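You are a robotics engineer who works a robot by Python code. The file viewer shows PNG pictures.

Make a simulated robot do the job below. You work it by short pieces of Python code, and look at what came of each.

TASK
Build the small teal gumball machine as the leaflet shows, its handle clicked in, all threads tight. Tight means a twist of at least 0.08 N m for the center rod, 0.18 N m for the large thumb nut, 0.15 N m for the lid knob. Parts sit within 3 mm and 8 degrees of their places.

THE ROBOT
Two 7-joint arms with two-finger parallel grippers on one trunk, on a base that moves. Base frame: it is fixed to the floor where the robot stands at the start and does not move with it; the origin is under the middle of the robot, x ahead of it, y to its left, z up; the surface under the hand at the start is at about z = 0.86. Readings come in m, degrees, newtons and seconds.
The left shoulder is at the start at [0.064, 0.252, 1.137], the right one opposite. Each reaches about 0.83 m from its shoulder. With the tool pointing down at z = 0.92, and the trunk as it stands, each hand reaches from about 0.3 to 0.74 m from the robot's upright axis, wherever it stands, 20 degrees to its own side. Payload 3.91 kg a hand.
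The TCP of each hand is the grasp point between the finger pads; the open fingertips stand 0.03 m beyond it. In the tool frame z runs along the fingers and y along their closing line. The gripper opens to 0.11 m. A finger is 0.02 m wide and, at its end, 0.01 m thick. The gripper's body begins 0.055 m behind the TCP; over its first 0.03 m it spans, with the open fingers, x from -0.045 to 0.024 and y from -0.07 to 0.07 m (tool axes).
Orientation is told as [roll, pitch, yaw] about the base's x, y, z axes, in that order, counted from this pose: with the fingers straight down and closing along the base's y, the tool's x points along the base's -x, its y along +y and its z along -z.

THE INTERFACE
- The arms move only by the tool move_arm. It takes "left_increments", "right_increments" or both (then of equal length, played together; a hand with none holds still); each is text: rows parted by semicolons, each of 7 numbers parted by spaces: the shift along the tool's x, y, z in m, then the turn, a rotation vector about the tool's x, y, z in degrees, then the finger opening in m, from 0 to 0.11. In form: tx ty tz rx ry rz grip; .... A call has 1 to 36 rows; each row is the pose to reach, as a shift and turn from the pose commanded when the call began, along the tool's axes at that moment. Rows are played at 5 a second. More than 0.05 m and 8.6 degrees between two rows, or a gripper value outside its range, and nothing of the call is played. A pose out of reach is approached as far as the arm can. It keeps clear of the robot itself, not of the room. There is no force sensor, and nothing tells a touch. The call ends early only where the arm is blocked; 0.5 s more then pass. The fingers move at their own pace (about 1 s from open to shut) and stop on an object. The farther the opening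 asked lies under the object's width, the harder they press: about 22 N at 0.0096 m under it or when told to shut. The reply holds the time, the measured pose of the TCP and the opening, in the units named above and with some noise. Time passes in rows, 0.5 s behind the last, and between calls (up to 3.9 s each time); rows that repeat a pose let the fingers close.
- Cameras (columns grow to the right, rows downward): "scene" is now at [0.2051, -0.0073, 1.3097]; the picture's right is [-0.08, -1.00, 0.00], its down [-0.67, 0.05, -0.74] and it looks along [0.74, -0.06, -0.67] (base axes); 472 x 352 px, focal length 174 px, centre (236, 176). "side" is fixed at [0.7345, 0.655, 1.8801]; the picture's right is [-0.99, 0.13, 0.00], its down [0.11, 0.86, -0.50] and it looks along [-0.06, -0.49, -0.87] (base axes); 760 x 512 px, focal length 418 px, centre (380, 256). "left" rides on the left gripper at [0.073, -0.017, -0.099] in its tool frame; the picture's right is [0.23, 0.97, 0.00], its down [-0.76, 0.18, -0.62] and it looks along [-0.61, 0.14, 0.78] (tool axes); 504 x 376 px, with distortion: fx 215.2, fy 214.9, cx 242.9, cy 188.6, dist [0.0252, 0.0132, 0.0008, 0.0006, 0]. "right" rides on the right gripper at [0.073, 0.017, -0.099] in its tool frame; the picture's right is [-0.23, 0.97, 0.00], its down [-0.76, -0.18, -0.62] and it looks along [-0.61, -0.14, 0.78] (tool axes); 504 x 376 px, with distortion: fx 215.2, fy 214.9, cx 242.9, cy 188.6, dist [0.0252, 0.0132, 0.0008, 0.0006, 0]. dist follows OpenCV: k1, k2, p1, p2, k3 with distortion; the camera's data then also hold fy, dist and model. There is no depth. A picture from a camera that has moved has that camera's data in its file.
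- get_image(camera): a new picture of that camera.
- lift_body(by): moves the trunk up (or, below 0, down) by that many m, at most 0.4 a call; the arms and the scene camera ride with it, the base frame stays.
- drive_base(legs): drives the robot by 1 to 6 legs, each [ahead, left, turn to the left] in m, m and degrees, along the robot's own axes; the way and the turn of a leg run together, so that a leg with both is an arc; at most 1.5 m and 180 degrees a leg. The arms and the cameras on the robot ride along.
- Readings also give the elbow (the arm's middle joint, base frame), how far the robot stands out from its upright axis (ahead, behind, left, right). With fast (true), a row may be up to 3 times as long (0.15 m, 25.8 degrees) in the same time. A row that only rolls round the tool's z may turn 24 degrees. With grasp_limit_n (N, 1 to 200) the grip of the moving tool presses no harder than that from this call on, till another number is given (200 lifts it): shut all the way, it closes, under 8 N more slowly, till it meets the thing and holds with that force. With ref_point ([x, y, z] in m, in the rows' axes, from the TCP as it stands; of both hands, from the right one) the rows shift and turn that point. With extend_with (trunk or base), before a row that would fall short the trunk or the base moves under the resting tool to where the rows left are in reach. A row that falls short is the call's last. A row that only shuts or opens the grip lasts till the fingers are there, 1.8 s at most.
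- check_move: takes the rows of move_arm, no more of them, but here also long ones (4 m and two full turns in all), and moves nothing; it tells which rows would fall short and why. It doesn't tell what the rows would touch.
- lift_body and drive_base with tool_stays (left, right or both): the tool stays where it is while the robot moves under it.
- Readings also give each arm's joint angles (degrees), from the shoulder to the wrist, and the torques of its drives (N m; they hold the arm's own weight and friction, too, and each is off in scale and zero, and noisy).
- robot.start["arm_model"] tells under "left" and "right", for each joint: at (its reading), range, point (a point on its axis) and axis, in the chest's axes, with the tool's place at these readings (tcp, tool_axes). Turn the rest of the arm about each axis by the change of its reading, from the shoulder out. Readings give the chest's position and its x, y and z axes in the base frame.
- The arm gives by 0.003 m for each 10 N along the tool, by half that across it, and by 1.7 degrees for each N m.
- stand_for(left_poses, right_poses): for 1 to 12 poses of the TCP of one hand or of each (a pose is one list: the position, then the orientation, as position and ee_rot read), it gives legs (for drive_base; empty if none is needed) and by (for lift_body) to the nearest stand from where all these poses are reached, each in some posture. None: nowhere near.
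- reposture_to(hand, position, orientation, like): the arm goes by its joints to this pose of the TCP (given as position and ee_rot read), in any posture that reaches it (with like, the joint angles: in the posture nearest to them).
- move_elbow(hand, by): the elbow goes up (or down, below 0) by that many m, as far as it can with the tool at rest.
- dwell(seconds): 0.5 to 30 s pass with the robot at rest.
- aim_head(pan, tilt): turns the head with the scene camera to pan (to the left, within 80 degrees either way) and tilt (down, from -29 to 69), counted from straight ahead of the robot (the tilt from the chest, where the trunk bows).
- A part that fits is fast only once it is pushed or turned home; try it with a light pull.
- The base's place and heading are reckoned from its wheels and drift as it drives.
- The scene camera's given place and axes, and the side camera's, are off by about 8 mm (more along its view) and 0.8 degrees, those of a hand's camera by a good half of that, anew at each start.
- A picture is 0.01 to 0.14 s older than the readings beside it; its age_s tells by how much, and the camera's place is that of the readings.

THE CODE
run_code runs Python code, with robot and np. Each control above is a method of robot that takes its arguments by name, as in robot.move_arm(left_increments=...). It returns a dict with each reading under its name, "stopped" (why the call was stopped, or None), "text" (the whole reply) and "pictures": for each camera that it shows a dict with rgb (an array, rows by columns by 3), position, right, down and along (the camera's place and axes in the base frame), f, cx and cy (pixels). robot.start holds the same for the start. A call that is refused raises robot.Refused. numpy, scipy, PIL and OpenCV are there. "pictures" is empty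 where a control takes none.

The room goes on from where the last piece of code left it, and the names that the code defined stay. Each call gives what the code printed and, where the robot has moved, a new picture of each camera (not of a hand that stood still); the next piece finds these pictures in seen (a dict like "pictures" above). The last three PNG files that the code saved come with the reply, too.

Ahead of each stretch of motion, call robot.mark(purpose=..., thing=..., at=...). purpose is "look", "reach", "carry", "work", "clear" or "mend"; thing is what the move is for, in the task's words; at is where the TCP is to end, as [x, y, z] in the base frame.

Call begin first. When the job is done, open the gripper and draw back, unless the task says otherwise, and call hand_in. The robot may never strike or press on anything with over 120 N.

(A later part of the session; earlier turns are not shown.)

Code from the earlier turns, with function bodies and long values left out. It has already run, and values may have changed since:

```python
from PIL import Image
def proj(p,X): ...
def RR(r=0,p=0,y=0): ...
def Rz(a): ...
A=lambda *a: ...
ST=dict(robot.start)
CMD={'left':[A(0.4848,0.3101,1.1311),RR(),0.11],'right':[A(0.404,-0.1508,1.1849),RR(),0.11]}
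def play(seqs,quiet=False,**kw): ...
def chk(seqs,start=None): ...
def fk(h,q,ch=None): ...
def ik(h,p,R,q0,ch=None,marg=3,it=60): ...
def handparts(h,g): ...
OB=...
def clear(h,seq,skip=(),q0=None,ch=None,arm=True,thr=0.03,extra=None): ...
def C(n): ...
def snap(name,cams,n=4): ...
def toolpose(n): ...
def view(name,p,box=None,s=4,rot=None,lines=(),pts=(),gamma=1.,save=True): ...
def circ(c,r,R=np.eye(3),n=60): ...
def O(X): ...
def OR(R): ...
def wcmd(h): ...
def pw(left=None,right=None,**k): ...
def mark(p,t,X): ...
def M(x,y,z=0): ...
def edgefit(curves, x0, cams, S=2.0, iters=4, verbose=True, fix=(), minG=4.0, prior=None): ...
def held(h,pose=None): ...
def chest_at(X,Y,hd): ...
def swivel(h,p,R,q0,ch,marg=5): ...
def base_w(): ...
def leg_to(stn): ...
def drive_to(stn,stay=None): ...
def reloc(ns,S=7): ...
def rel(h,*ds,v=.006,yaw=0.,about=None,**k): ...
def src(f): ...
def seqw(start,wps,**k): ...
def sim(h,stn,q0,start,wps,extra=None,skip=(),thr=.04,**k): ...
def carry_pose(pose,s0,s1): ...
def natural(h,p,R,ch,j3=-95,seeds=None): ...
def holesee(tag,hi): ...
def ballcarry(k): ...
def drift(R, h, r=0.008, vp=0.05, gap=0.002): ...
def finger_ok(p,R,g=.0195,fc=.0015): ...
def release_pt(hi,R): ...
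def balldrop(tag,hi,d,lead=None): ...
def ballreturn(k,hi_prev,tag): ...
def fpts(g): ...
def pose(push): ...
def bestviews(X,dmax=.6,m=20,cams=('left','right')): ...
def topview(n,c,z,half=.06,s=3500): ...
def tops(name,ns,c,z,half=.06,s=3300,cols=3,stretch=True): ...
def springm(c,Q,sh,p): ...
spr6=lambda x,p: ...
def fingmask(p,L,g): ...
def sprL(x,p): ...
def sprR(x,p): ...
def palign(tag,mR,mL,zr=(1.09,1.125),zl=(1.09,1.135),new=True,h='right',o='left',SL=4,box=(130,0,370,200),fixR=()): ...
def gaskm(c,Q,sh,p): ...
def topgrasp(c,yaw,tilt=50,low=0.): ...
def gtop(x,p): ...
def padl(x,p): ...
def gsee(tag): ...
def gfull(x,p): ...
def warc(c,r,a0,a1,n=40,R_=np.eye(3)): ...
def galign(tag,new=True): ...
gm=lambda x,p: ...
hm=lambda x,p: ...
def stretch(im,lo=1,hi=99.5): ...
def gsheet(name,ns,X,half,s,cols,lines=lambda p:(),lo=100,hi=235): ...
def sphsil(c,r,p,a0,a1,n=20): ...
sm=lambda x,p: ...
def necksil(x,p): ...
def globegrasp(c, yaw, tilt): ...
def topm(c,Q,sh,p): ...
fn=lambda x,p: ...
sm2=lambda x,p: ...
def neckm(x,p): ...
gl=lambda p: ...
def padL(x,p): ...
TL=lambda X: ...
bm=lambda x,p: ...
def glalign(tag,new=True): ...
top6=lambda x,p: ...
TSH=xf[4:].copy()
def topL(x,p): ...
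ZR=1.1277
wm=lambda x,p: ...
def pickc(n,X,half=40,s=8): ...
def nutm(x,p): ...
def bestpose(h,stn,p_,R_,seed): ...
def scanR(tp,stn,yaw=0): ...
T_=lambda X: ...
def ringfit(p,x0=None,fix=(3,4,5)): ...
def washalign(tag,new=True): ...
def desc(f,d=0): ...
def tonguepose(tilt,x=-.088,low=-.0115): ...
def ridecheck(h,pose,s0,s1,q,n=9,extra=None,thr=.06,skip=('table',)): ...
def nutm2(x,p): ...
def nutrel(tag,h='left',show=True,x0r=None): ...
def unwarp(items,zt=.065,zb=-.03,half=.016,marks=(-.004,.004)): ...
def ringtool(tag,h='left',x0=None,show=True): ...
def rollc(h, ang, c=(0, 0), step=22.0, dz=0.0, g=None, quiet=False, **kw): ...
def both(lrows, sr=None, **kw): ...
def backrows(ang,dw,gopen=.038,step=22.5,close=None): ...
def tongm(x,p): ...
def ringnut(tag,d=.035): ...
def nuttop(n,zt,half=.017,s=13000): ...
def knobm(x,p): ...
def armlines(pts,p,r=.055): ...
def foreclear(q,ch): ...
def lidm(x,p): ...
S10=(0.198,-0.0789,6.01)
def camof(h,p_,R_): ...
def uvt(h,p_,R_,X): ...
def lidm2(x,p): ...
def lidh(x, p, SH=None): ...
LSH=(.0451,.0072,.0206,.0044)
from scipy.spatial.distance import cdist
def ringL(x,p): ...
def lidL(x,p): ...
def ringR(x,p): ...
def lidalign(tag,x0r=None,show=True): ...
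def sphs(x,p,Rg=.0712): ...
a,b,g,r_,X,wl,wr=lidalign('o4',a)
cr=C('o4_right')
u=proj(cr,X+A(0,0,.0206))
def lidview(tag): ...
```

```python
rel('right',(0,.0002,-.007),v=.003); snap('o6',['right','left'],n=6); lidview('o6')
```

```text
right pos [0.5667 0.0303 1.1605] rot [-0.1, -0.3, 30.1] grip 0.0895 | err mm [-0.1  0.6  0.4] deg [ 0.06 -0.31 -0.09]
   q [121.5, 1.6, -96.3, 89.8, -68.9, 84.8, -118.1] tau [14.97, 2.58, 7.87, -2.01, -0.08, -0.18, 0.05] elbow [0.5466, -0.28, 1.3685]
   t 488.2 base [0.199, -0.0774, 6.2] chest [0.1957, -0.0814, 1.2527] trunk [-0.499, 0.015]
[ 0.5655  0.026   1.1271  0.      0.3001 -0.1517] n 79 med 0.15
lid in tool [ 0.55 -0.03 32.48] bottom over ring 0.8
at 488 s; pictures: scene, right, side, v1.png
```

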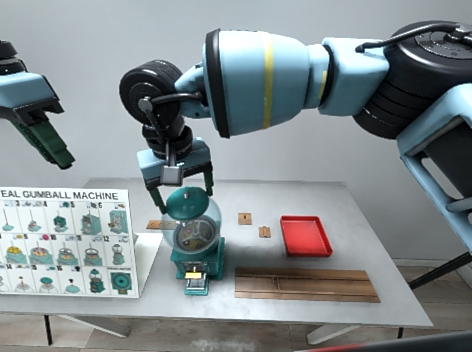

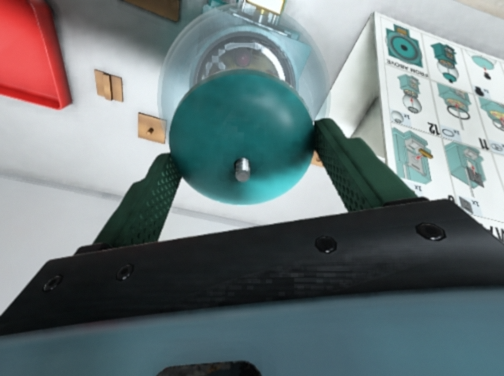

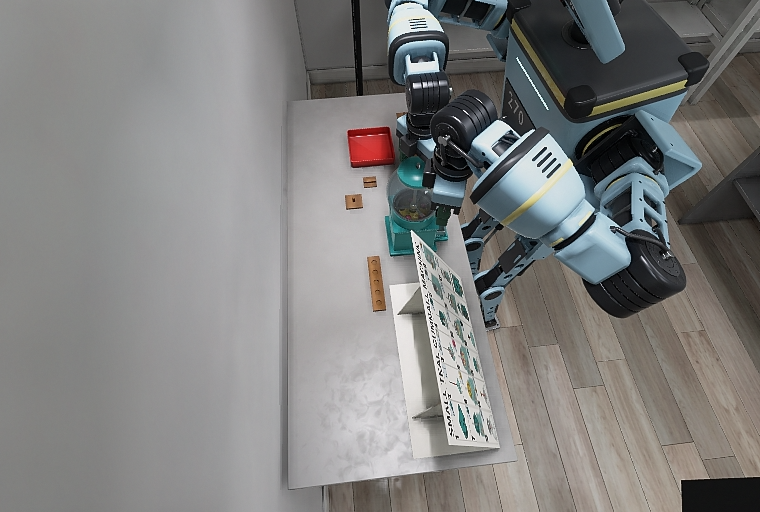

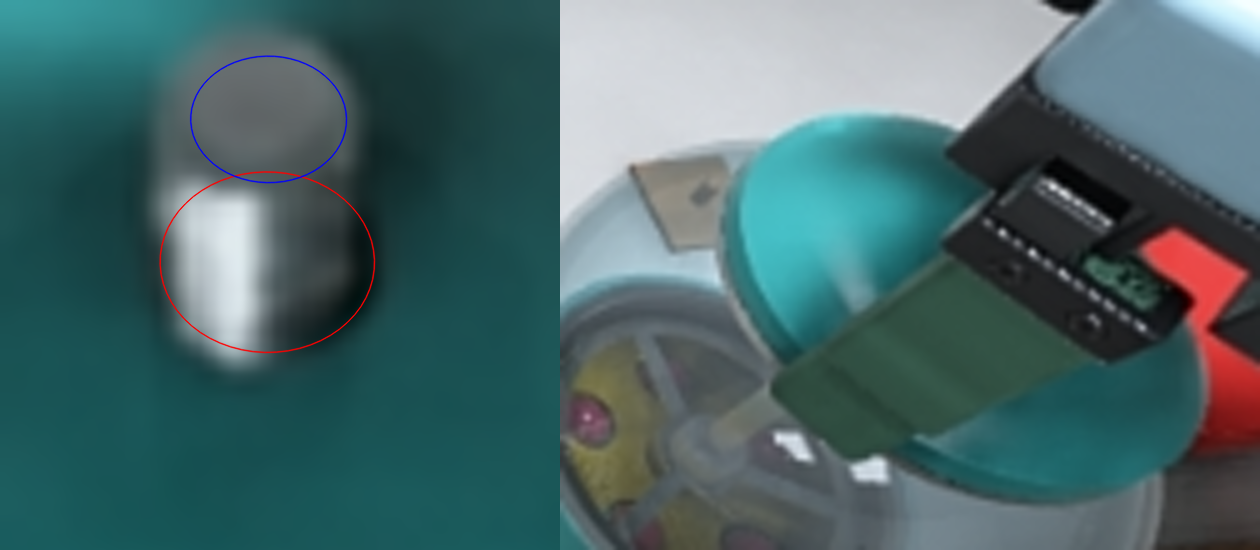

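```python
pr,Rr=wcmd('right'); pl,Rl2=wcmd('left'); tp,tR=tonguepose(25,-.094); pre=tp-tR[:,2]*.035
OB['lid']=OB['topring']
hk=A(.5650,.0275,1.216); Rh_=RR(0,0,5)
st0={'left':list(CMD['left']),'right':[CMD['right'][0],CMD['right'][1],.106]}
wr_=[(pr+A(-.01,-.005,.015),Rr,.106,.015),(A(.46,-.05,1.17),RR(0,-5,15),.10,.03),(A(.42,-.02,1.04),RR(0,-18,3),.085,.03),(A(.44,.025,.96),tR,.085,.02),(pre,tR,.085,.012)]
sr=pw(right=wr_,start=st0)['right']
sl=pw(left=[(A(.563,.10,1.25),RR(0,0,-3),.014,.025),(hk,Rh_,.014,.015)],start=st0)['left']
print(len(sr),len(sl)); sl=[tuple(st0['left'])]*(len(sr)-len(sl))+sl
s={'left':sl,'right':sr}; print(chk(s)); qr=clear('right',sr,thr=.04); ql=clear('left',sl,thr=.04,extra=circ(A(0,0,.043),.009))
def armset(h,seq):
    q=np.array(ST[h+'_joint angles']); out=[]; t=np.linspace(0,1,12)[:,None]
    for p_,R_,g_ in seq:
        q,e,pts=ik(h,p_,R_,q,None); out.append((np.concatenate([v@R_.T+p_ for v in handparts(h,g_).values()]),np.r_[pts[3]+t*(pts[5]-pts[3]),pts[5]+t*(pts[6]-pts[5])]))
    return out
La,Ra=armset('left',sl),armset('right',sr)
print([round(1e3*min(cdist(a[0],b[0]).min(),cdist(a[1],b[0]).min()-.055,cdist(a[0],b[1]).min()-.055,cdist(a[1],b[1]).min()-.11)) for a,b in zip(La,Ra)])
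```

```text
20 13
every row is in reach
right 20 rows; near: {'finger-lid': (8, 0), 'finger-topring': (8, 0), 'finger-globe': (15, 0), 'finger-chute': (21, 19), 'finger-handle': (24, 16), 'finger-guide': (30, 19), 'finger-mbody': (35, 19), 'finger-table': (36, 19), 'body-hopper': (37, 19), 'finger-base': (38, 19), 'body-globe': (40, 14)} q [ 110.  -20. -122.  111. -112.   73.  -36.]
left 20 rows; near: {'load-rod': (15, 19), 'finger-rod': (27, 19)} q [129.  26. -96. 106. 116. -90.  79.]
[70, 75, 87, 108, 131, 152, 167, 173, 164, 159, 153, 136, 115, 97, 82, 71, 62, 52, 46, 44]
at 488 s; pictures: scene, side
```

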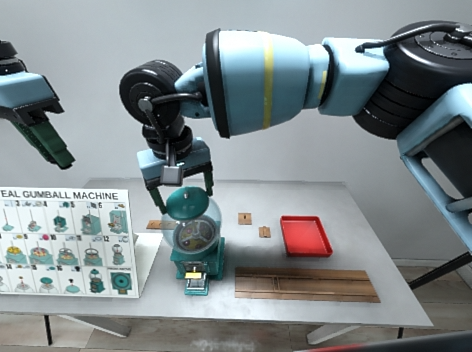

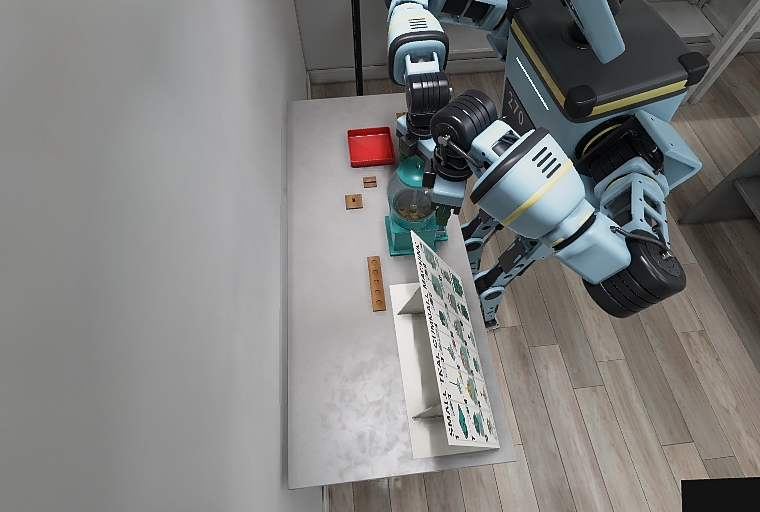

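```python
def spinclear(pts,z=1.195):
    t=np.linspace(0,1,14)[:,None]; arm=np.r_[pts[3]+t*(pts[4]-pts[3]),pts[4]+t*(pts[5]-pts[4]),pts[1]+t*(pts[3]-pts[1])]
    H=np.concatenate(list(handparts('left',.04).values())); d=[]
    for yw in range(0,360,15): d.append(cdist(H@RR(0,0,yw).T+A(.565,.0275,z),arm).min()-.06)
    return min(d),min(OB['globe'](arm))-.06
q,e,pts=ik('right',tp,tR,qr,None); print(np.round(q),e,np.round(pts,3),spinclear(pts))
for qa,pa in swivel('right',tp,tR,q,None): print(np.round(qa),np.round(pa[3],3),np.round(A(*spinclear(pa))*1e3))
```

```text
[ 106.  -20. -127.  107. -116.   70.  -36.] 7.993214088990452e-06 [[ 0.234 -0.26   1.249]
 [ 0.242 -0.33   1.249]
 [ 0.331 -0.286  1.259]
 [ 0.531 -0.162  1.262]
 [ 0.5   -0.088  1.198]
 [ 0.387  0.03   1.067]
 [ 0.411  0.03   1.018]] (np.float64(0.018327029515402063), np.float64(0.020200393874312092))
[ 103.  -18. -125.  107. -118.   74.  -38.] [ 0.536 -0.172  1.247] [29. 18.]
[  98.  -15. -122.  107. -121.   79.  -41.] [ 0.543 -0.188  1.221] [43. 15.]
[  93.  -12. -118.  107. -125.   84.  -45.] [ 0.546 -0.203  1.194] [52. 13.]
[  88.   -9. -114.  107. -129.   89.  -48.] [ 0.545 -0.217  1.166] [63. 13.]
[  82.   -7. -111.  107. -133.   94.  -52.] [ 0.54  -0.229  1.139] [74. 14.]
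[  77.   -5. -107.  107. -137.   98.  -56.] [ 0.533 -0.239  1.112] [84. 17.]
[  72.   -4. -103.  107. -142.  102.  -61.] [ 0.522 -0.247  1.087] [94. 21.]
[  67.   -3.  -99.  107. -146.  105.  -66.] [ 0.508 -0.254  1.063] [102.  25.]
[  62.   -3.  -95.  107. -152.  108.  -70.] [ 0.493 -0.259  1.041] [108.  30.]
at 488 s; pictures: none, as the robot has not moved
```

```python
def fcl(h,q,ch,X,r=0.):
    p_,R_,pts,ax=fk(h,q,ch); a=(pts[4]-pts[5]); a/=np.linalg.norm(a); b=ax[5]-a*(ax[5]@a); b/=np.linalg.norm(b); c_=np.cross(a,b); E=np.atleast_2d(X)-pts[5]
    s_=np.abs(E@a-.135)-.07; u_=np.abs(E@b)-.028; v_=np.abs(E@c_)-.028; d2=np.hypot(np.maximum(u_,0),np.maximum(v_,0))-.03
    return np.hypot(np.maximum(d2,0),np.maximum(s_,0)).min()-r
GC_=A(.565,.028,1.061); qr0=np.array(ST['right_joint angles']); ql0=np.array(ST['left_joint angles'])
import io,contextlib
for stn in(S10,(.15,-.07,6),(.15,-.03,3),(.16,0,0),(.15,.03,0),(.17,.05,-5),(.14,0,6),(.19,.08,-10)):
    ch=chest_at(*stn); mid=(A(.44,-.09,1.2),RR(0,0,15),.09); m0=carry_pose(mid,S10,stn)
    with contextlib.redirect_stdout(io.StringIO()):
        q1,_=sim('right',S10,qr0,[pr,Rr,.1],[(pr+A(0,0,.03),Rr,.1),mid])
        q2,_=sim('right',stn,q1,list(m0),[(A(.42,.0,1.04),RR(0,-18,3),.085),(A(.44,.025,.96),tR,.085),(tp,tR,.085)])
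    pts=fk('right',q2,ch)[2]; a=natural('left',A(.565,.028,1.2),RR(0,0,0),ch,j3=-96)
    print(stn,np.round(m0[0],2),np.round(q2),'elbow',np.round(pts[3],2),'spin',round(spinclear(pts)[0]*1e3),'globe',round(fcl('right',q2,ch,GC_,.0712)*1e3),'wrist ahead',round((Rz(-stn[2])@(pts[5]-A(*stn[:2],0)))[0],3),'| left',np.round(a[0]))
```

```text
(0.198, -0.0789, 6.01) [ 0.44 -0.09  1.2 ] [ 106.  -20. -127.  107. -116.   71.  -37.] elbow [ 0.53 -0.16  1.26] spin 21 globe 11 wrist ahead 0.2 | left [126.  26. -96. 108. 114. -89.  75.]
(0.15, -0.07, 6) [ 0.39 -0.08  1.2 ] [ 111.  -18. -131.  104. -113.   62.  -41.] elbow [ 0.48 -0.17  1.29] spin 21 globe 24 wrist ahead 0.246 | left [125.  21. -97.  96. 113. -90.  68.]
(0.15, -0.03, 3) [ 0.39 -0.05  1.2 ] [ 110.  -14. -131.  109. -119.   63.  -41.] elbow [ 0.49 -0.17  1.28] spin 23 globe 23 wrist ahead 0.24 | left [125.  19. -96.  96. 113. -90.  73.]
(0.16, 0, 0) [ 0.4  -0.04  1.2 ] [ 109.  -12. -131.  114. -122.   65.  -40.] elbow [ 0.5  -0.17  1.28] spin 22 globe 21 wrist ahead 0.227 | left [125.  18. -96.  97. 114. -89.  78.]
(0.15, 0.03, 0) [ 0.39 -0.01  1.2 ] [ 108.   -5. -131.  117. -127.   66.  -43.] elbow [ 0.49 -0.18  1.27] spin 32 globe 21 wrist ahead 0.237 | left [124.  13. -96.  91. 113. -89.  77.]
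(0.17, 0.05, -5) [ 0.41 -0.01  1.2 ] [ 107.   -6. -131.  120. -129.   67.  -43.] elbow [ 0.49 -0.18  1.27] spin 34 globe 21 wrist ahead 0.218 | left [125.  16. -95.  97. 114. -89.  85.]
(0.14, 0, 6) [ 0.38 -0.01  1.2 ] [ 108.   -5. -132.  115. -123.   66.  -40.] elbow [ 0.5  -0.17  1.28] spin 22 globe 19 wrist ahead 0.249 | left [124.  10. -96.  87. 113. -90.  70.]
(0.19, 0.08, -10) [0.42 0.   1.2 ] [ 106.   -5. -132.  124. -133.   68.  -45.] elbow [ 0.49 -0.18  1.26] spin 42 globe 21 wrist ahead 0.203 | left [125.  17. -94. 101. 114. -89.  93.]
at 488 s; pictures: none, as the robot has not moved
```

```python
for tilt in(25,32,38):
    tp2,tR2=tonguepose(tilt,-.094); q,e,pts=ik('right',tp2,tR2,A(88,-9,-114,107,-129,89,-48),None)
    print(tilt,np.round(tp2,3),e)
    for qa,pa in swivel('right',tp2,tR2,q,None)[1::2]: print('   ',np.round(qa),np.round(pa[3],3),'spin',round(spinclear(pa)[0]*1e3),'globe',round(fcl('right',qa,None,GC_,.0712)*1e3),'hopper',round(fcl('right',qa,None,circ(A(.565,.028,.995),.058))*1e3),'wrist',np.round(pa[5],3))
    print(chk({'right':[(O(tp2),OR(tR2),.085)]})[:300])
```

```text
25 [0.468 0.029 0.895] 6.431220113195544e-05
    [  98.  -15. -122.  107. -121.   79.  -41.] [ 0.543 -0.188  1.221] spin 43 globe 5 hopper 73 wrist [0.387 0.03  1.067]
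    [  88.   -9. -114.  107. -129.   89.  -48.] [ 0.545 -0.217  1.166] spin 63 globe 4 hopper 62 wrist [0.387 0.03  1.067]
    [  77.   -5. -107.  107. -137.   98.  -56.] [ 0.533 -0.239  1.112] spin 84 globe 10 hopper 54 wrist [0.387 0.03  1.067]
    [  67.   -3.  -99.  107. -146.  105.  -65.] [ 0.509 -0.254  1.063] spin 102 globe 19 hopper 50 wrist [0.387 0.03  1.067]
every row is in reach
32 [0.464 0.029 0.894] 1.756541011114417e-05
    [  88.  -13. -118.  108. -133.   94.  -43.] [ 0.538 -0.199  1.166] spin 68 globe 12 hopper 68 wrist [0.363 0.03  1.056]
    [  77.   -8. -111.  108. -142.  102.  -52.] [ 0.528 -0.224  1.113] spin 95 globe 19 hopper 59 wrist [0.363 0.03  1.056]
    [  67.   -5. -103.  108. -152.  108.  -62.] [ 0.506 -0.243  1.065] spin 118 globe 32 hopper 57 wrist [0.363 0.03  1.056]
every row is in reach
38 [0.461 0.029 0.894] 0.00015399686446839527
    [  82.  -13. -118.  107. -141.  102.  -44.] [ 0.528 -0.198  1.139] spin 85 globe 19 hopper 66 wrist [0.344 0.03  1.043]
    [  73.   -9. -111.  107. -151.  108.  -54.] [ 0.515 -0.223  1.089] spin 115 globe 32 hopper 61 wrist [0.344 0.03  1.043]
every row is in reach
at 488 s; pictures: scene, side
```

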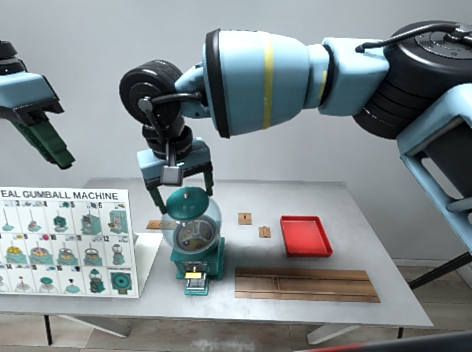

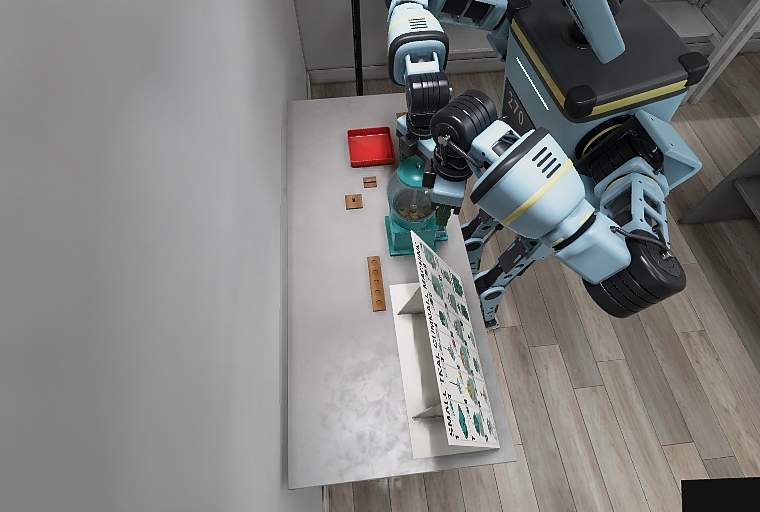

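```python
for stn in((.12,-.08,6),(.10,-.08,0),(.10,-.03,0),(.08,-.05,0),(.12,0,-5),(.10,.03,-5)):
  for tilt in(30,40):
    tp2,tR2=tonguepose(tilt,-.094); ch=chest_at(*stn); mid=(A(.50,-.07,1.205),RR(0,0,15),.09); m0=carry_pose(mid,S10,stn)
    with contextlib.redirect_stdout(io.StringIO()):
        q1,_=sim('right',S10,qr0,[pr,Rr,.1],[(pr+A(0,0,.04),Rr,.1),mid])
    sq=seqw(list(m0),[(A(.40,-.02,1.04),RR(0,-tilt*.8,3),.085),(tp2-tR2[:,2]*.06,tR2,.085),(tp2,tR2,.085)]); q2=q1; worst=1
    for p_,R_,g_ in sq: q2,e,pts=ik('right',p_,R_,q2,ch); worst=min(worst,fcl('right',q2,ch,GC_,.0712))
    a=natural('left',A(.565,.028,1.2),RR(0,0,0),ch,j3=-96)
    print(stn,tilt,np.round(m0[0],2),np.round(q2),'elbow',np.round(pts[3],2),'spin',round(spinclear(pts)[0]*1e3),'globe',round(worst*1e3),'wrist ahead',round((Rz(-stn[2])@(pts[5]-A(*stn[:2],0)))[0],3),'| left',np.round(a[0]))
```

```text
(0.12, -0.08, 6) 30 [ 0.42 -0.07  1.2 ] [ 109.  -19. -132.  100. -116.   64.  -42.] elbow [ 0.45 -0.17  1.28] spin 44 globe 41 wrist ahead 0.26 | left [124.  20. -98.  90. 112. -90.  62.]
(0.12, -0.08, 6) 40 [ 0.42 -0.07  1.2 ] [ 103.  -20. -131.  101. -127.   78.  -37.] elbow [ 0.45 -0.17  1.25] spin 62 globe 54 wrist ahead 0.228 | left [124.  20. -98.  90. 112. -90.  62.]
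(0.1, -0.08, 0) 30 [ 0.4  -0.1   1.21] [ 105.  -20. -129.   93. -118.   64.  -52.] elbow [ 0.42 -0.2   1.26] spin 75 globe 48 wrist ahead 0.27 | left [120.  27. -93.  91. 108. -95.  65.]
(0.1, -0.08, 0) 40 [ 0.4  -0.1   1.21] [  99.  -20. -128.   95. -131.   77.  -47.] elbow [ 0.42 -0.2   1.23] spin 101 globe 67 wrist ahead 0.238 | left [120.  27. -93.  91. 108. -95.  65.]
(0.1, -0.03, 0) 30 [ 0.4  -0.05  1.21] [ 107.  -13. -130.  102. -123.   65.  -48.] elbow [ 0.44 -0.19  1.27] spin 64 globe 44 wrist ahead 0.27 | left [124.  19. -99.  87. 112. -91.  66.]
(0.1, -0.03, 0) 40 [ 0.4  -0.05  1.21] [ 107.  -19. -135.  104. -130.   71.  -37.] elbow [ 0.42 -0.16  1.27] spin 62 globe 65 wrist ahead 0.238 | left [124.  19. -99.  87. 112. -91.  66.]
(0.08, -0.05, 0) 30 [ 0.38 -0.07  1.21] [ 106.  -15. -129.   96. -120.   63.  -53.] elbow [ 0.41 -0.2   1.26] spin 78 globe 50 wrist ahead 0.29 | left [119.  21. -93.  84. 107. -95.  63.]
(0.08, -0.05, 0) 40 [ 0.38 -0.07  1.21] [ 106.  -20. -134.   98. -128.   69.  -42.] elbow [ 0.4  -0.17  1.26] spin 81 globe 72 wrist ahead 0.258 | left [119.  21. -93.  84. 107. -95.  63.]
(0.12, 0, -5) 30 [ 0.42 -0.05  1.2 ] [ 107.  -13. -130.  107. -127.   66.  -48.] elbow [ 0.44 -0.19  1.26] spin 63 globe 43 wrist ahead 0.246 | left [125.  22. -98.  94. 112. -90.  75.]
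(0.12, 0, -5) 40 [ 0.42 -0.05  1.2 ] [ 107.  -19. -135.  109. -134.   73.  -36.] elbow [ 0.43 -0.16  1.27] spin 57 globe 62 wrist ahead 0.214 | left [125.  22. -98.  94. 112. -90.  75.]
(0.1, 0.03, -5) 30 [ 0.4  -0.02  1.2 ] [ 105.   -5. -129.  109. -130.   67.  -53.] elbow [ 0.43 -0.2   1.25] spin 79 globe 46 wrist ahead 0.269 | left [123.  16. -98.  85. 112. -91.  72.]
(0.1, 0.03, -5) 40 [ 0.4  -0.02  1.2 ] [ 105.  -10. -134.  111. -139.   74.  -41.] elbow [ 0.42 -0.17  1.25] spin 76 globe 65 wrist ahead 0.237 | left [123.  16. -98.  85. 112. -91.  72.]
at 488 s; pictures: none, as the robot has not moved
```

```python
SF=(0.10,-0.03,0.); chF=chest_at(*SF); tp,tR=tonguepose(35,-.094); pre=tp-tR[:,2]*.035
upR=(pr+A(-.005,-.01,.055),RR(0,0,22),.106)
q1,_=sim('right',S10,qr0,[pr,Rr,.106],[(pr+A(0,0,.025),Rr,.106),upR],thr=.02)
m0=ridecheck('right',upR,S10,SF,q1,thr=.05); l0=ridecheck('left',(pl,Rl2,.026),S10,SF,ql0,thr=.1)
wr_=[(A(.41,.01,1.13),RR(0,-15,8),.09,.03),(A(.405,.02,1.01),RR(0,-30,0),.085,.03),(tp-tR[:,2]*.065,tR,.085,.02),(pre,tR,.085,.012)]
q2,l_=sim('right',SF,q1,list(m0),wr_,thr=.05); q3,_=sim('right',SF,q2,list(l_),[(tp,tR,.078)],thr=.04); pts=fk('right',q3,chF)[2]; print(spinclear(pts),fcl('right',q3,chF,GC_,.0712))
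sim('left',SF,ql0,list(l0),[(A(.555,.10,1.255),RR(0,0,-3),.014,.025),(hk,RR(0,0,10),.014,.015)]); print(leg_to(SF))
```

```text
right 4 rows; near: {'finger-lid': (12, 0), 'finger-topring': (12, 0), 'finger-globe': (18, 0)} q [ 127.    3.  -93.   89.  -64.   89. -112.]
     elbow [ 0.54 -0.29  1.4 ]
right ride {'finger-rod': (48, np.float64(0.0))} end [0.471 0.027 1.215]
left ride {} end [0.492 0.234 1.27 ]
right 16 rows; near: {'finger-chute': (19, 15), 'finger-handle': (31, 15), 'finger-table': (33, 15), 'finger-guide': (36, 15), 'finger-mbody': (43, 15), 'finger-base': (43, 15)} q [ 113.  -17. -131.  109. -123.   68.  -39.]
     elbow [ 0.42 -0.17  1.3 ]
right 3 rows; near: {'finger-table': (4, 2), 'finger-base': (12, 2), 'finger-chute': (15, 2), 'finger-mbody': (23, 2), 'body-handle': (24, 2), 'finger-handle': (29, 2), 'body-guide': (34, 2), 'finger-guide': (34, 2), 'body-hopper': (39, 2)} q [ 109.  -18. -134.  104. -126.   65.  -40.]
     elbow [ 0.43 -0.16  1.28]
(np.float64(0.054657649952580475), np.float64(0.06611355974469807)) 0.057090947981555576
left 14 rows; near: {'finger-rod': (27, 13)} q [125.  19. -98.  85. 113. -92.  76.]
     elbow [0.41 0.3  1.38]
[-0.0954, 0.0541, -6.01]
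at 488 s; pictures: none, as the robot has not moved
```

```python
mark('clear','lid',upR[0])
st0={'left':list(CMD['left']),'right':[CMD['right'][0],CMD['right'][1],.106]}
s=pw(right=[(pr+A(0,0,.025),Rr,.106,.015),(upR[0],upR[1],.106,.02)],start=st0); s['right']=[tuple(st0['right'])]+s['right']; print(chk(s)); play(s)
snap('o7',['left','right'],n=6)
mark('reach','base (to hold it while the lid knob is turned)',m0[0])
r=drive_to(SF); print(r['stopped'])
snap('o8',['scene','left','right'],n=4); reloc(['o8_scene','o8_left','o8_right']); print(base_w(),wcmd('left')[0],wcmd('right')[0])
view('v1',C('o7_left'),(10,70,150,200),s=6,rot=True); view('v2',C('o7_right'),(140,20,360,200),s=4,rot=True)
```

```text
every row is in reach
right pos [0.5617 0.0201 1.2139] rot [-0.2, 0.1, 22.2] grip 0.1055 | err mm [-0.1  0.4 -1.2] deg [-0.22  0.02  0.01]
   q [128.1, 2.9, -93.7, 88.6, -62.9, 88.9, -111.6] tau [15.06, 2.43, 7.5, -3.12, 0.06, -0.21, 0.04] elbow [0.5367, -0.285, 1.3966]
   t 490.4 base [0.199, -0.0774, 6.2] chest [0.1967, -0.0835, 1.2511] trunk [-0.499, 0.015]
drive None
left pos [0.4942 0.2375 1.2703] rot [-0.1, 0.0, -25.8] grip 0.0262 | err mm [0. 0. 0.] deg [0. 0. 0.]
   q [131.3, 53.0, -91.1, 106.5, 114.9, -106.6, 31.1] tau [14.42, -4.18, 5.71, -2.59, -0.07, 0.07, -0.17] elbow [0.3114, 0.4643, 1.3598]
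right pos [0.4739 0.0316 1.2162] rot [-0.4, -0.1, 16.0] grip 0.1055 | err mm [0. 0. 0.] deg [0. 0. 0.]
   q [128.1, 2.9, -93.7, 88.7, -62.9, 88.9, -111.5] tau [13.74, 2.59, 7.42, -3.06, -0.08, -0.14, 0.03] elbow [0.4175, -0.2751, 1.3992]
   t 492.0 base [0.1051, -0.0357, -0.1] chest [0.0987, -0.0329, 1.2505] trunk [-0.499, 0.015]
None
stand 11 [-0.8 -3.1] -0.13 +- [0.4 0.4]
{'o8_scene': (40, 0.07), 'o8_left': (32, 0.11), 'o8_right': (21, 0.22)}
outl []
(array([ 0.1042, -0.0378,  0.    ]), np.float64(-0.22858962066596708)) [0.4939 0.2346 1.2703] [0.4731 0.0287 1.2162]
at 492 s; pictures: scene, right, left, side, v1.png, v2.png
```

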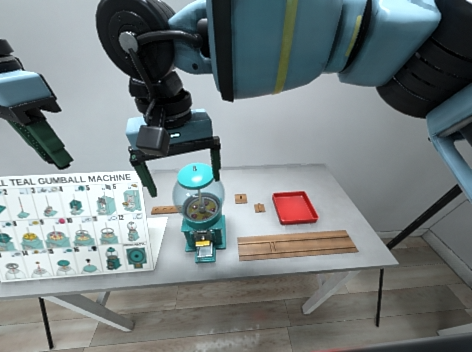

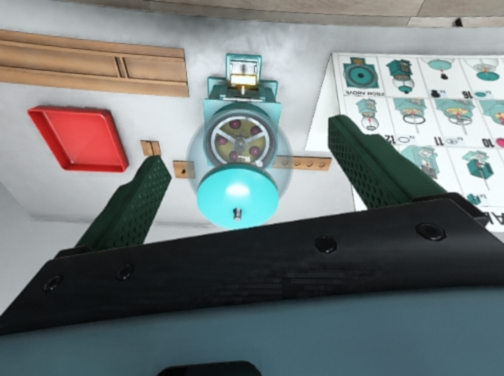

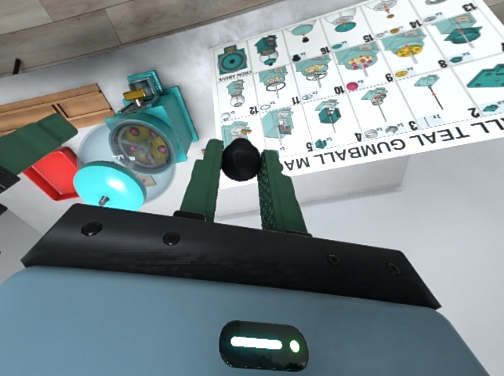

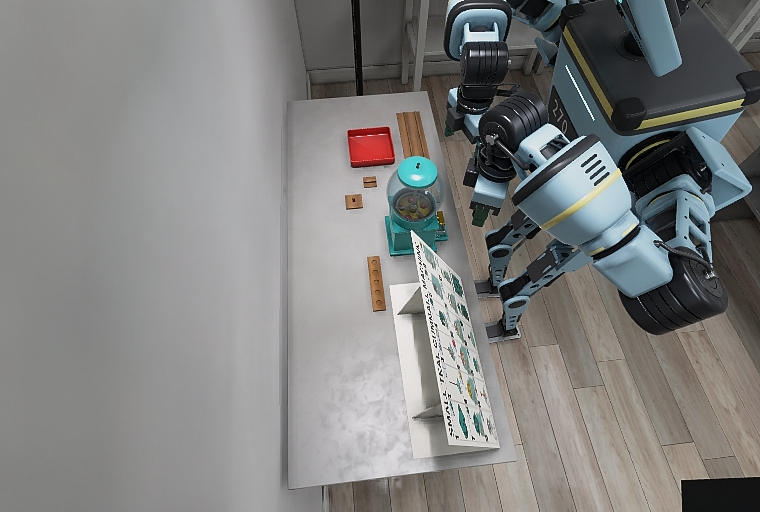

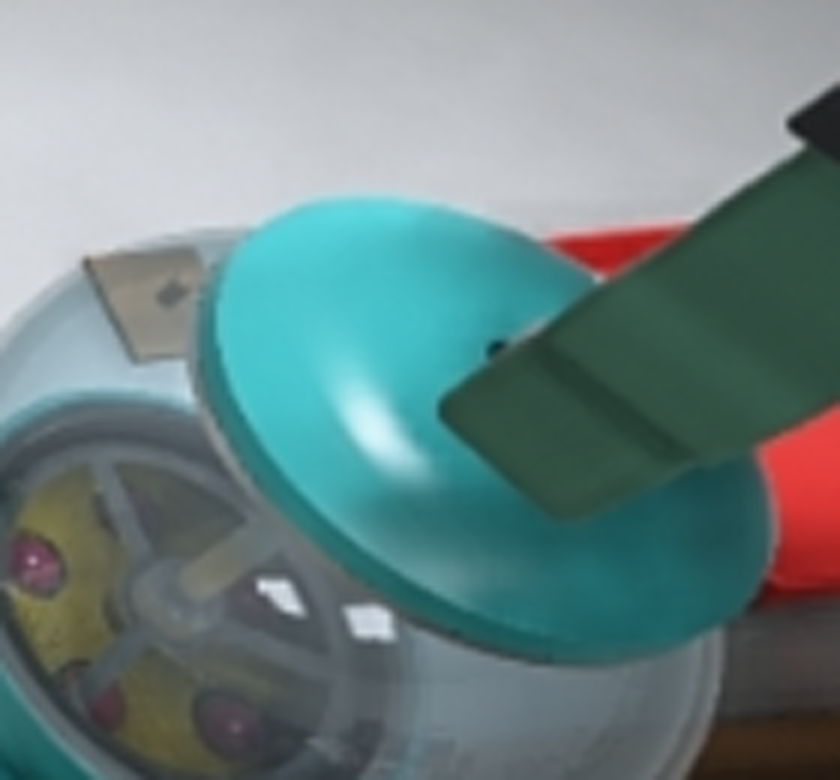

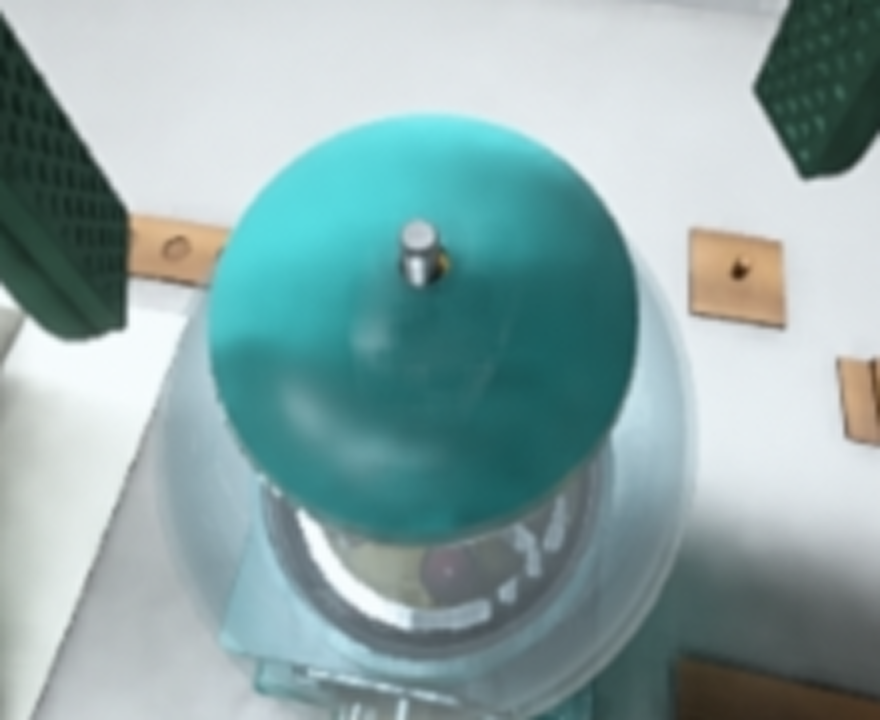

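```python
hk=A(.5650,.0275,1.224)
sr=pw(right=wr_)['right']; sl=pw(left=[(A(.55,.11,1.26),RR(0,0,-3),.014,.025),(hk,RR(0,0,10),.014,.015)])['left']; print(len(sr),len(sl))
n=max(len(sr),len(sl)+5); sl=[tuple(CMD['left'])]*(n-len(sl))+sl; sr=sr+[sr[-1]]*(n-len(sr))
s={'left':sl,'right':sr}; print(chk(s)); qr=clear('right',sr,thr=.04); ql=clear('left',sl,thr=.04,extra=circ(A(0,0,.043),.009))
La,Ra=armset('left',sl),armset('right',sr)
print([round(1e3*min(cdist(a[0],b[0]).min(),cdist(a[1],b[0]).min()-.055,cdist(a[0],b[1]).min()-.055,cdist(a[1],b[1]).min()-.11)) for a,b in zip(La,Ra)])
```

```text
16 14
every row is in reach
right 19 rows; near: {'finger-chute': (22, 15), 'finger-handle': (33, 14), 'finger-table': (33, 15), 'finger-guide': (36, 15)} q [ 115.  -18. -131.  109. -122.   67.  -38.]
left 19 rows; near: {'load-rod': (22, 18), 'finger-rod': (35, 18)} q [127.  19. -98.  85. 114. -93.  75.]
[62, 74, 96, 121, 140, 147, 152, 164, 168, 164, 157, 150, 142, 132, 120, 107, 94, 85, 81]
at 492 s; pictures: scene, side
```

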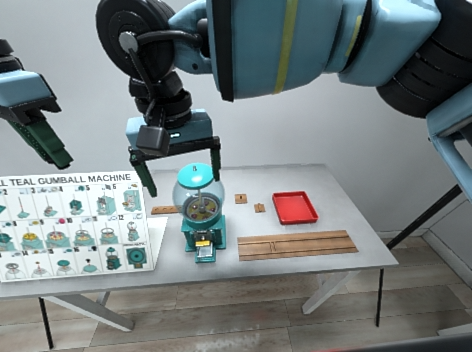

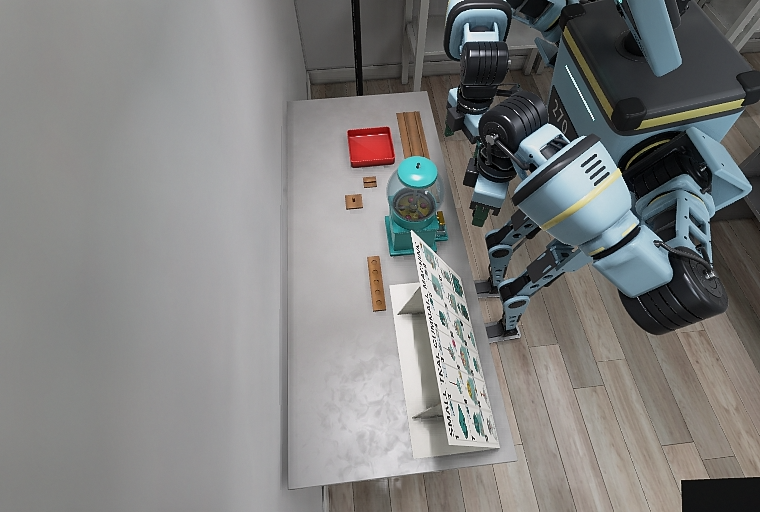

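```python
mark('carry','lid knob',hk); play(s); snap('o9',['left','right'],n=8)
view('v1',C('o9_left'),(175,60,305,190),s=7,rot=True,gamma=.7)
c=C('o9_right'); ptr,Rtr=toolpose('o9_right')
def tongm2(x,p): return tongm(x,p)[:2]
xt=edgefit(tongm,A(-.0015,0,.0324,0),[c],S=3,fix=(2,3)); xt=edgefit(tongm,xt,[c],S=1.2,fix=(3,)); print(xt*1e3,'pic-cmd',(ptr-wcmd('right')[0])*1e3)
u=proj(c,M(-.09,0,0)); view('v2',c,(u[0]-75,u[1]-55,u[0]+75,u[1]+65),s=6,rot=True,lines=tongm(xt,c))
print('forearm to globe',fcl('right',np.array(ST['right_joint angles']),None,GC_,.0712))
```

```text
left pos [0.5661 0.0304 1.2233] rot [0.1, -0.1, 10.2] grip 0.0262 | err mm [ 0.3 -0.2 -0.7] deg [ 0.12 -0.08  0.07]
   q [126.0, 18.9, -96.6, 85.4, 113.3, -93.7, 76.1] tau [19.39, -0.05, 6.22, -3.03, -0.04, 0.03, -0.2] elbow [0.4153, 0.3001, 1.3798]
right pos [0.4435 0.0305 0.9214] rot [0.1, -34.8, -0.4] grip 0.0857 | err mm [ 0.4 -1.6 -1.3] deg [0.08 0.2  0.13]
   q [103.1, -9.6, -122.7, 109.7, -129.6, 79.8, -47.1] tau [13.24, -0.39, 7.12, 0.61, -0.46, 0.18, 0.05] elbow [0.4453, -0.2043, 1.2452]
   t 496.2 base [0.1048, -0.0356, -0.1] chest [0.1017, -0.0331, 1.2498] trunk [-0.499, 0.015]
[-0.0018 -0.0016  0.0324  0.    ] n 58 med 0.22
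[-0.0019 -0.0017  0.0326  0.    ] n 56 med 0.09
[-1.8823 -1.6668 32.5727  0.    ] pic-cmd [-0.0524 -0.9712 -2.4454]
forearm to globe 0.06817492973330154
at 496 s; pictures: scene, right, left, side, v1.png, v2.png
```

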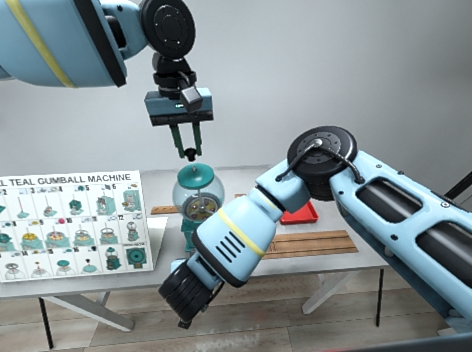

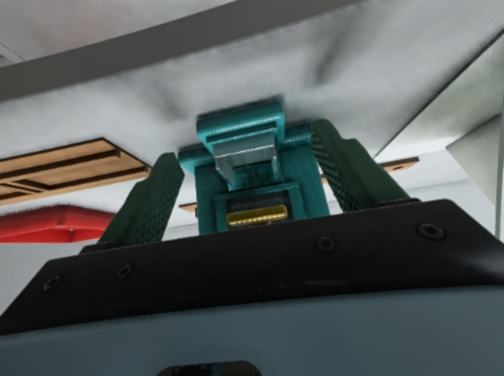

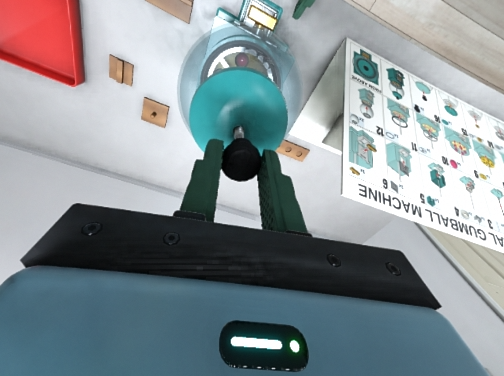

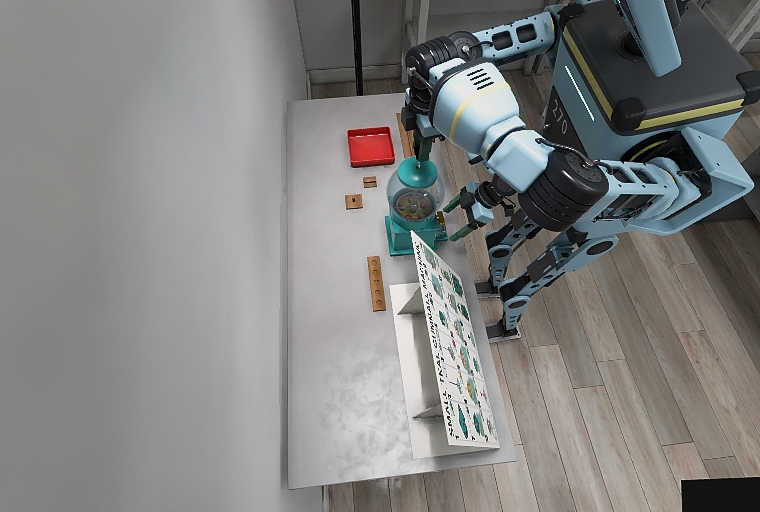

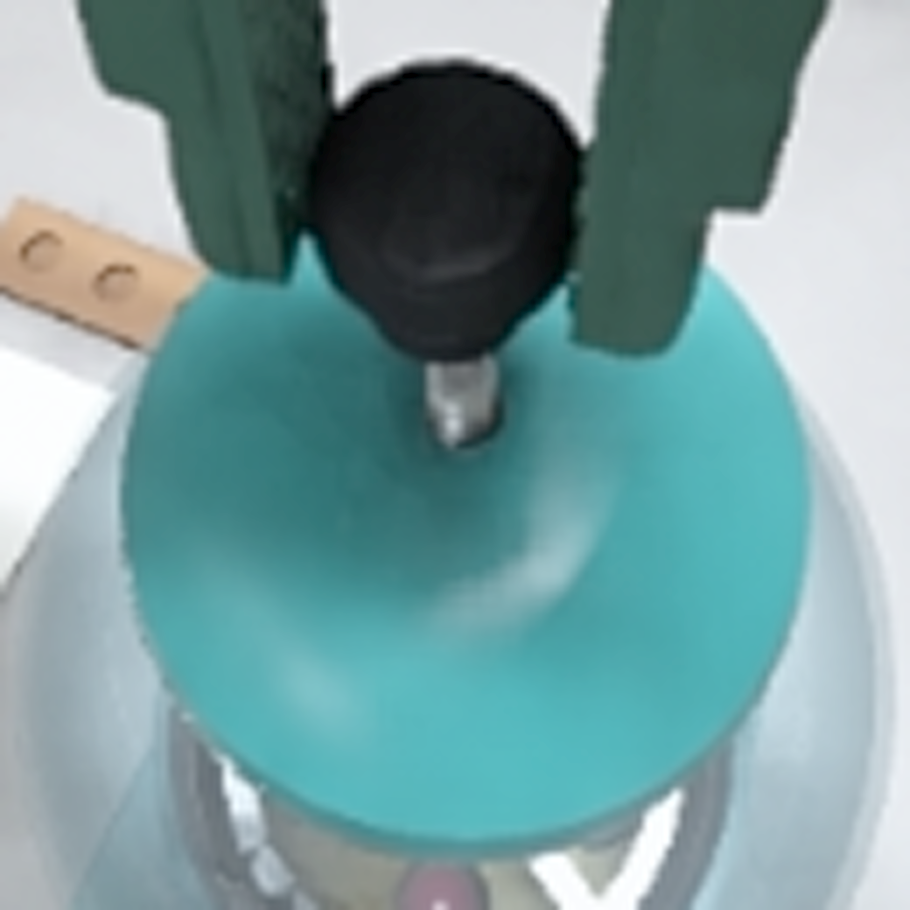

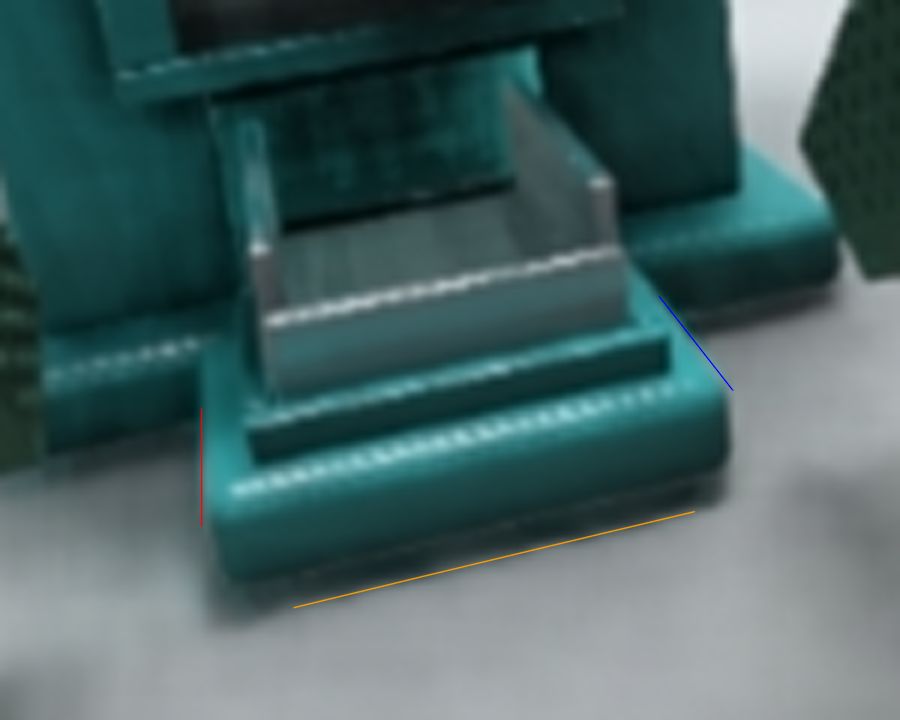

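```python
def lidtop(x,p):
    Rl,hr,ht,rh=LSH; c0=np.array(x[:3]); e=p['position']-c0; b=np.degrees(np.arctan2(e[1],e[0]))
    return [warc(c0+A(0,0,hr),Rl,b+68,b+125,30),warc(c0+A(0,0,hr),Rl,b-125,b-68,30),warc(c0+A(0,0,hr),Rl,b-40,b+40,24),warc(c0,.0454,b-35,b+35,14)]
def knobh(x,p):
    c=np.array(x[:3]); e=p['position']-c; b=np.degrees(np.arctan2(e[1],e[0])); Rh=.01345
    return [warc(c,Rh,b+120,b+240,24),warc(c-A(0,0,.0076),Rh,b+38,b+62,6),warc(c-A(0,0,.0076),Rh,b-62,b-38,6),warc(c-A(0,0,.0242),.0086,b-55,b+55,16)]
def knobsee(tag,lid0=None,un=True):
    n=tag+'_left'; c=C(n); pt,Rt=toolpose(n); X,Q=held('left',(pt,Rt))
    k=edgefit(knobh,X,[c],S=1.5,fix=(2,),verbose=False)
    l=edgefit(lidtop,A(.565,.027,ZR) if lid0 is None else lid0(pt,Rt),[c],S=4,verbose=False); l=edgefit(lidtop,l,[c],S=1.3)
    print('knob in tool',np.round(Rt.T@(k-pt)*1e3,2),'| lid-tool',np.round((l-pt)*1e3,2),'lid in tool',np.round(Rt.T@(l-pt)*1e3,2),'| lid-knob',np.round((l-X)[:2]*1e3,2),'foot over lid top',round((X[2]-.0242-l[2]-.0206)*1e3,2))
    view('v1',c,(165,50,315,200),s=6,rot=True,gamma=.7,lines=lidtop(l,c)+knobh(k,c)+[circ(l+A(0,0,.0206),.0046)])
    if un: unwarp([(n,l)],zt=.055,zb=0,half=.012)
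    return k,l,X,pt,Rt
k9,l9,X9,pt9,Rt9=knobsee('o9')
```

```text
[0.566  0.0258 1.1257] n 85 med 0.1
knob in tool [-0.08 -0.   18.89] | lid-tool [  1.95  -1.81 -96.24] lid in tool [-1.43 -2.1  96.24] | lid-knob [ 2.06 -1.72] foot over lid top 32.55
left in picture = [-0.35  0.94  0.  ]
at 496 s; pictures: v1.png, v2.png
```

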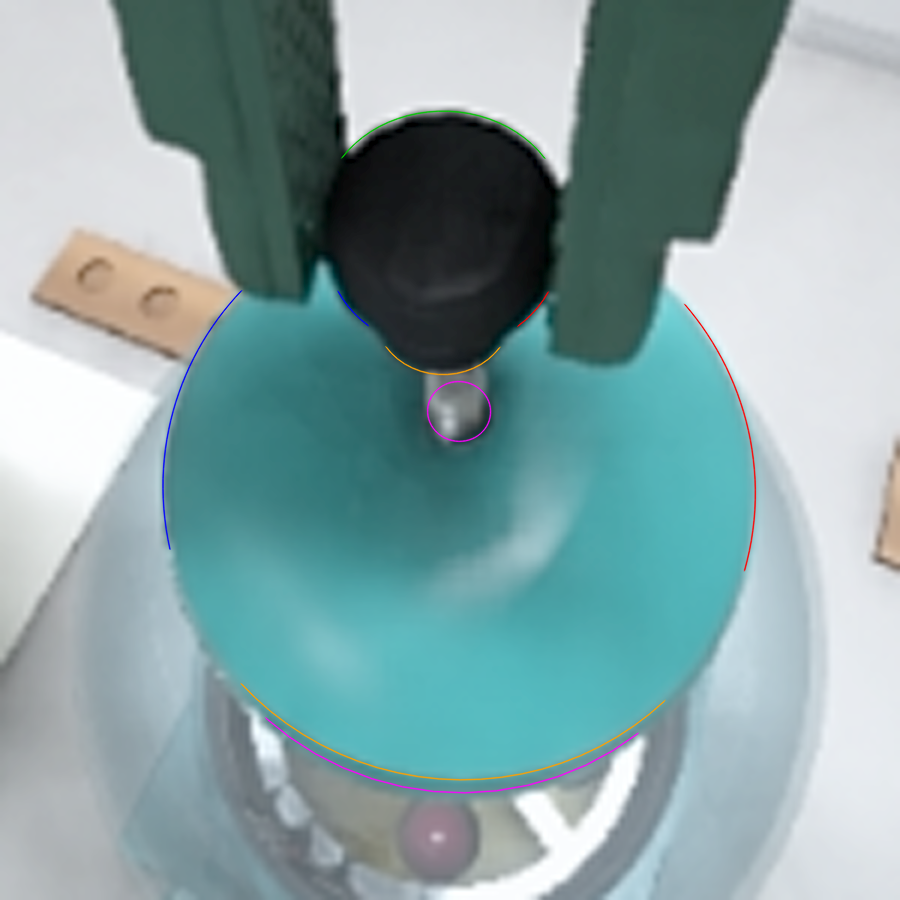

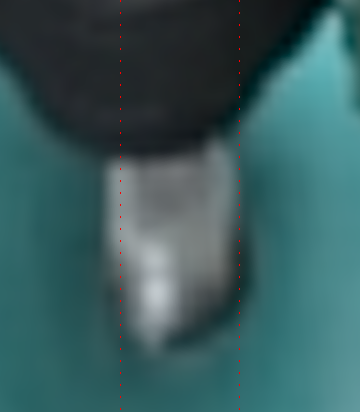

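```python
tgt=tp+A(0,-.0007,.0013); mark('reach','base (to hold it while the lid knob is turned)',tgt)
sr=pw(right=[(tgt,tR,.078,.01)])['right']; clear('right',sr,thr=.025); sr=sr+[sr[-1],(sr[-1][0],sr[-1][1],.052)]; n=len(sr)
t=wcmd('left')[1].T@A(.0017,-.0013,-.007); uu=[min(1,(i+1)/5) for i in range(n)]
both([(t*u_,-90*u_,.014) for u_ in uu],sr)
snap('oa',['left','right'],n=8); ka,la,Xa,pta,Rta=knobsee('oa')
```

```text
right 6 rows; near: {'finger-table': (6, 5), 'finger-base': (12, 5), 'finger-chute': (16, 5), 'finger-mbody': (22, 5)} q [ 101.  -10. -125.  105. -132.   77.  -49.]
left pos [0.5674 0.0295 1.2165] rot [0.0, -0.1, 99.9] grip 0.0262 | err mm [-0.1  0.2 -0.5] deg [ 0.1   0.02 -0.23]
   q [133.9, 16.9, -108.9, 85.5, 121.9, -85.3, 161.8] tau [18.83, 0.84, 5.58, -4.13, -0.03, -0.04, -0.2] elbow [0.4004, 0.2876, 1.416]
right pos [0.4636 0.0293 0.8937] rot [0.0, -34.8, -0.4] grip 0.0639 | err mm [ 0.4 -2.  -1.6] deg [0.   0.2  0.07]
   q [100.5, -9.6, -125.6, 104.5, -132.1, 76.2, -48.9] tau [12.54, -1.41, 7.12, 0.77, -0.44, 0.03, 0.11] elbow [0.4445, -0.2061, 1.2269]
   t 498.2 base [0.1048, -0.0356, -0.1] chest [0.1021, -0.0331, 1.2494] trunk [-0.499, 0.015]
[0.5661 0.0247 1.1277] n 87 med 0.33
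knob in tool [-0.07 -0.07 18.89] | lid-tool [  0.23  -1.36 -88.57] lid in tool [ 1.53  0.24 88.57] | lid-knob [ 0.1  -1.25] foot over lid top 24.88
left in picture = [-0.93 -0.37  0.  ]
at 498 s; pictures: scene, right, left, side, v1.png, v2.png
```

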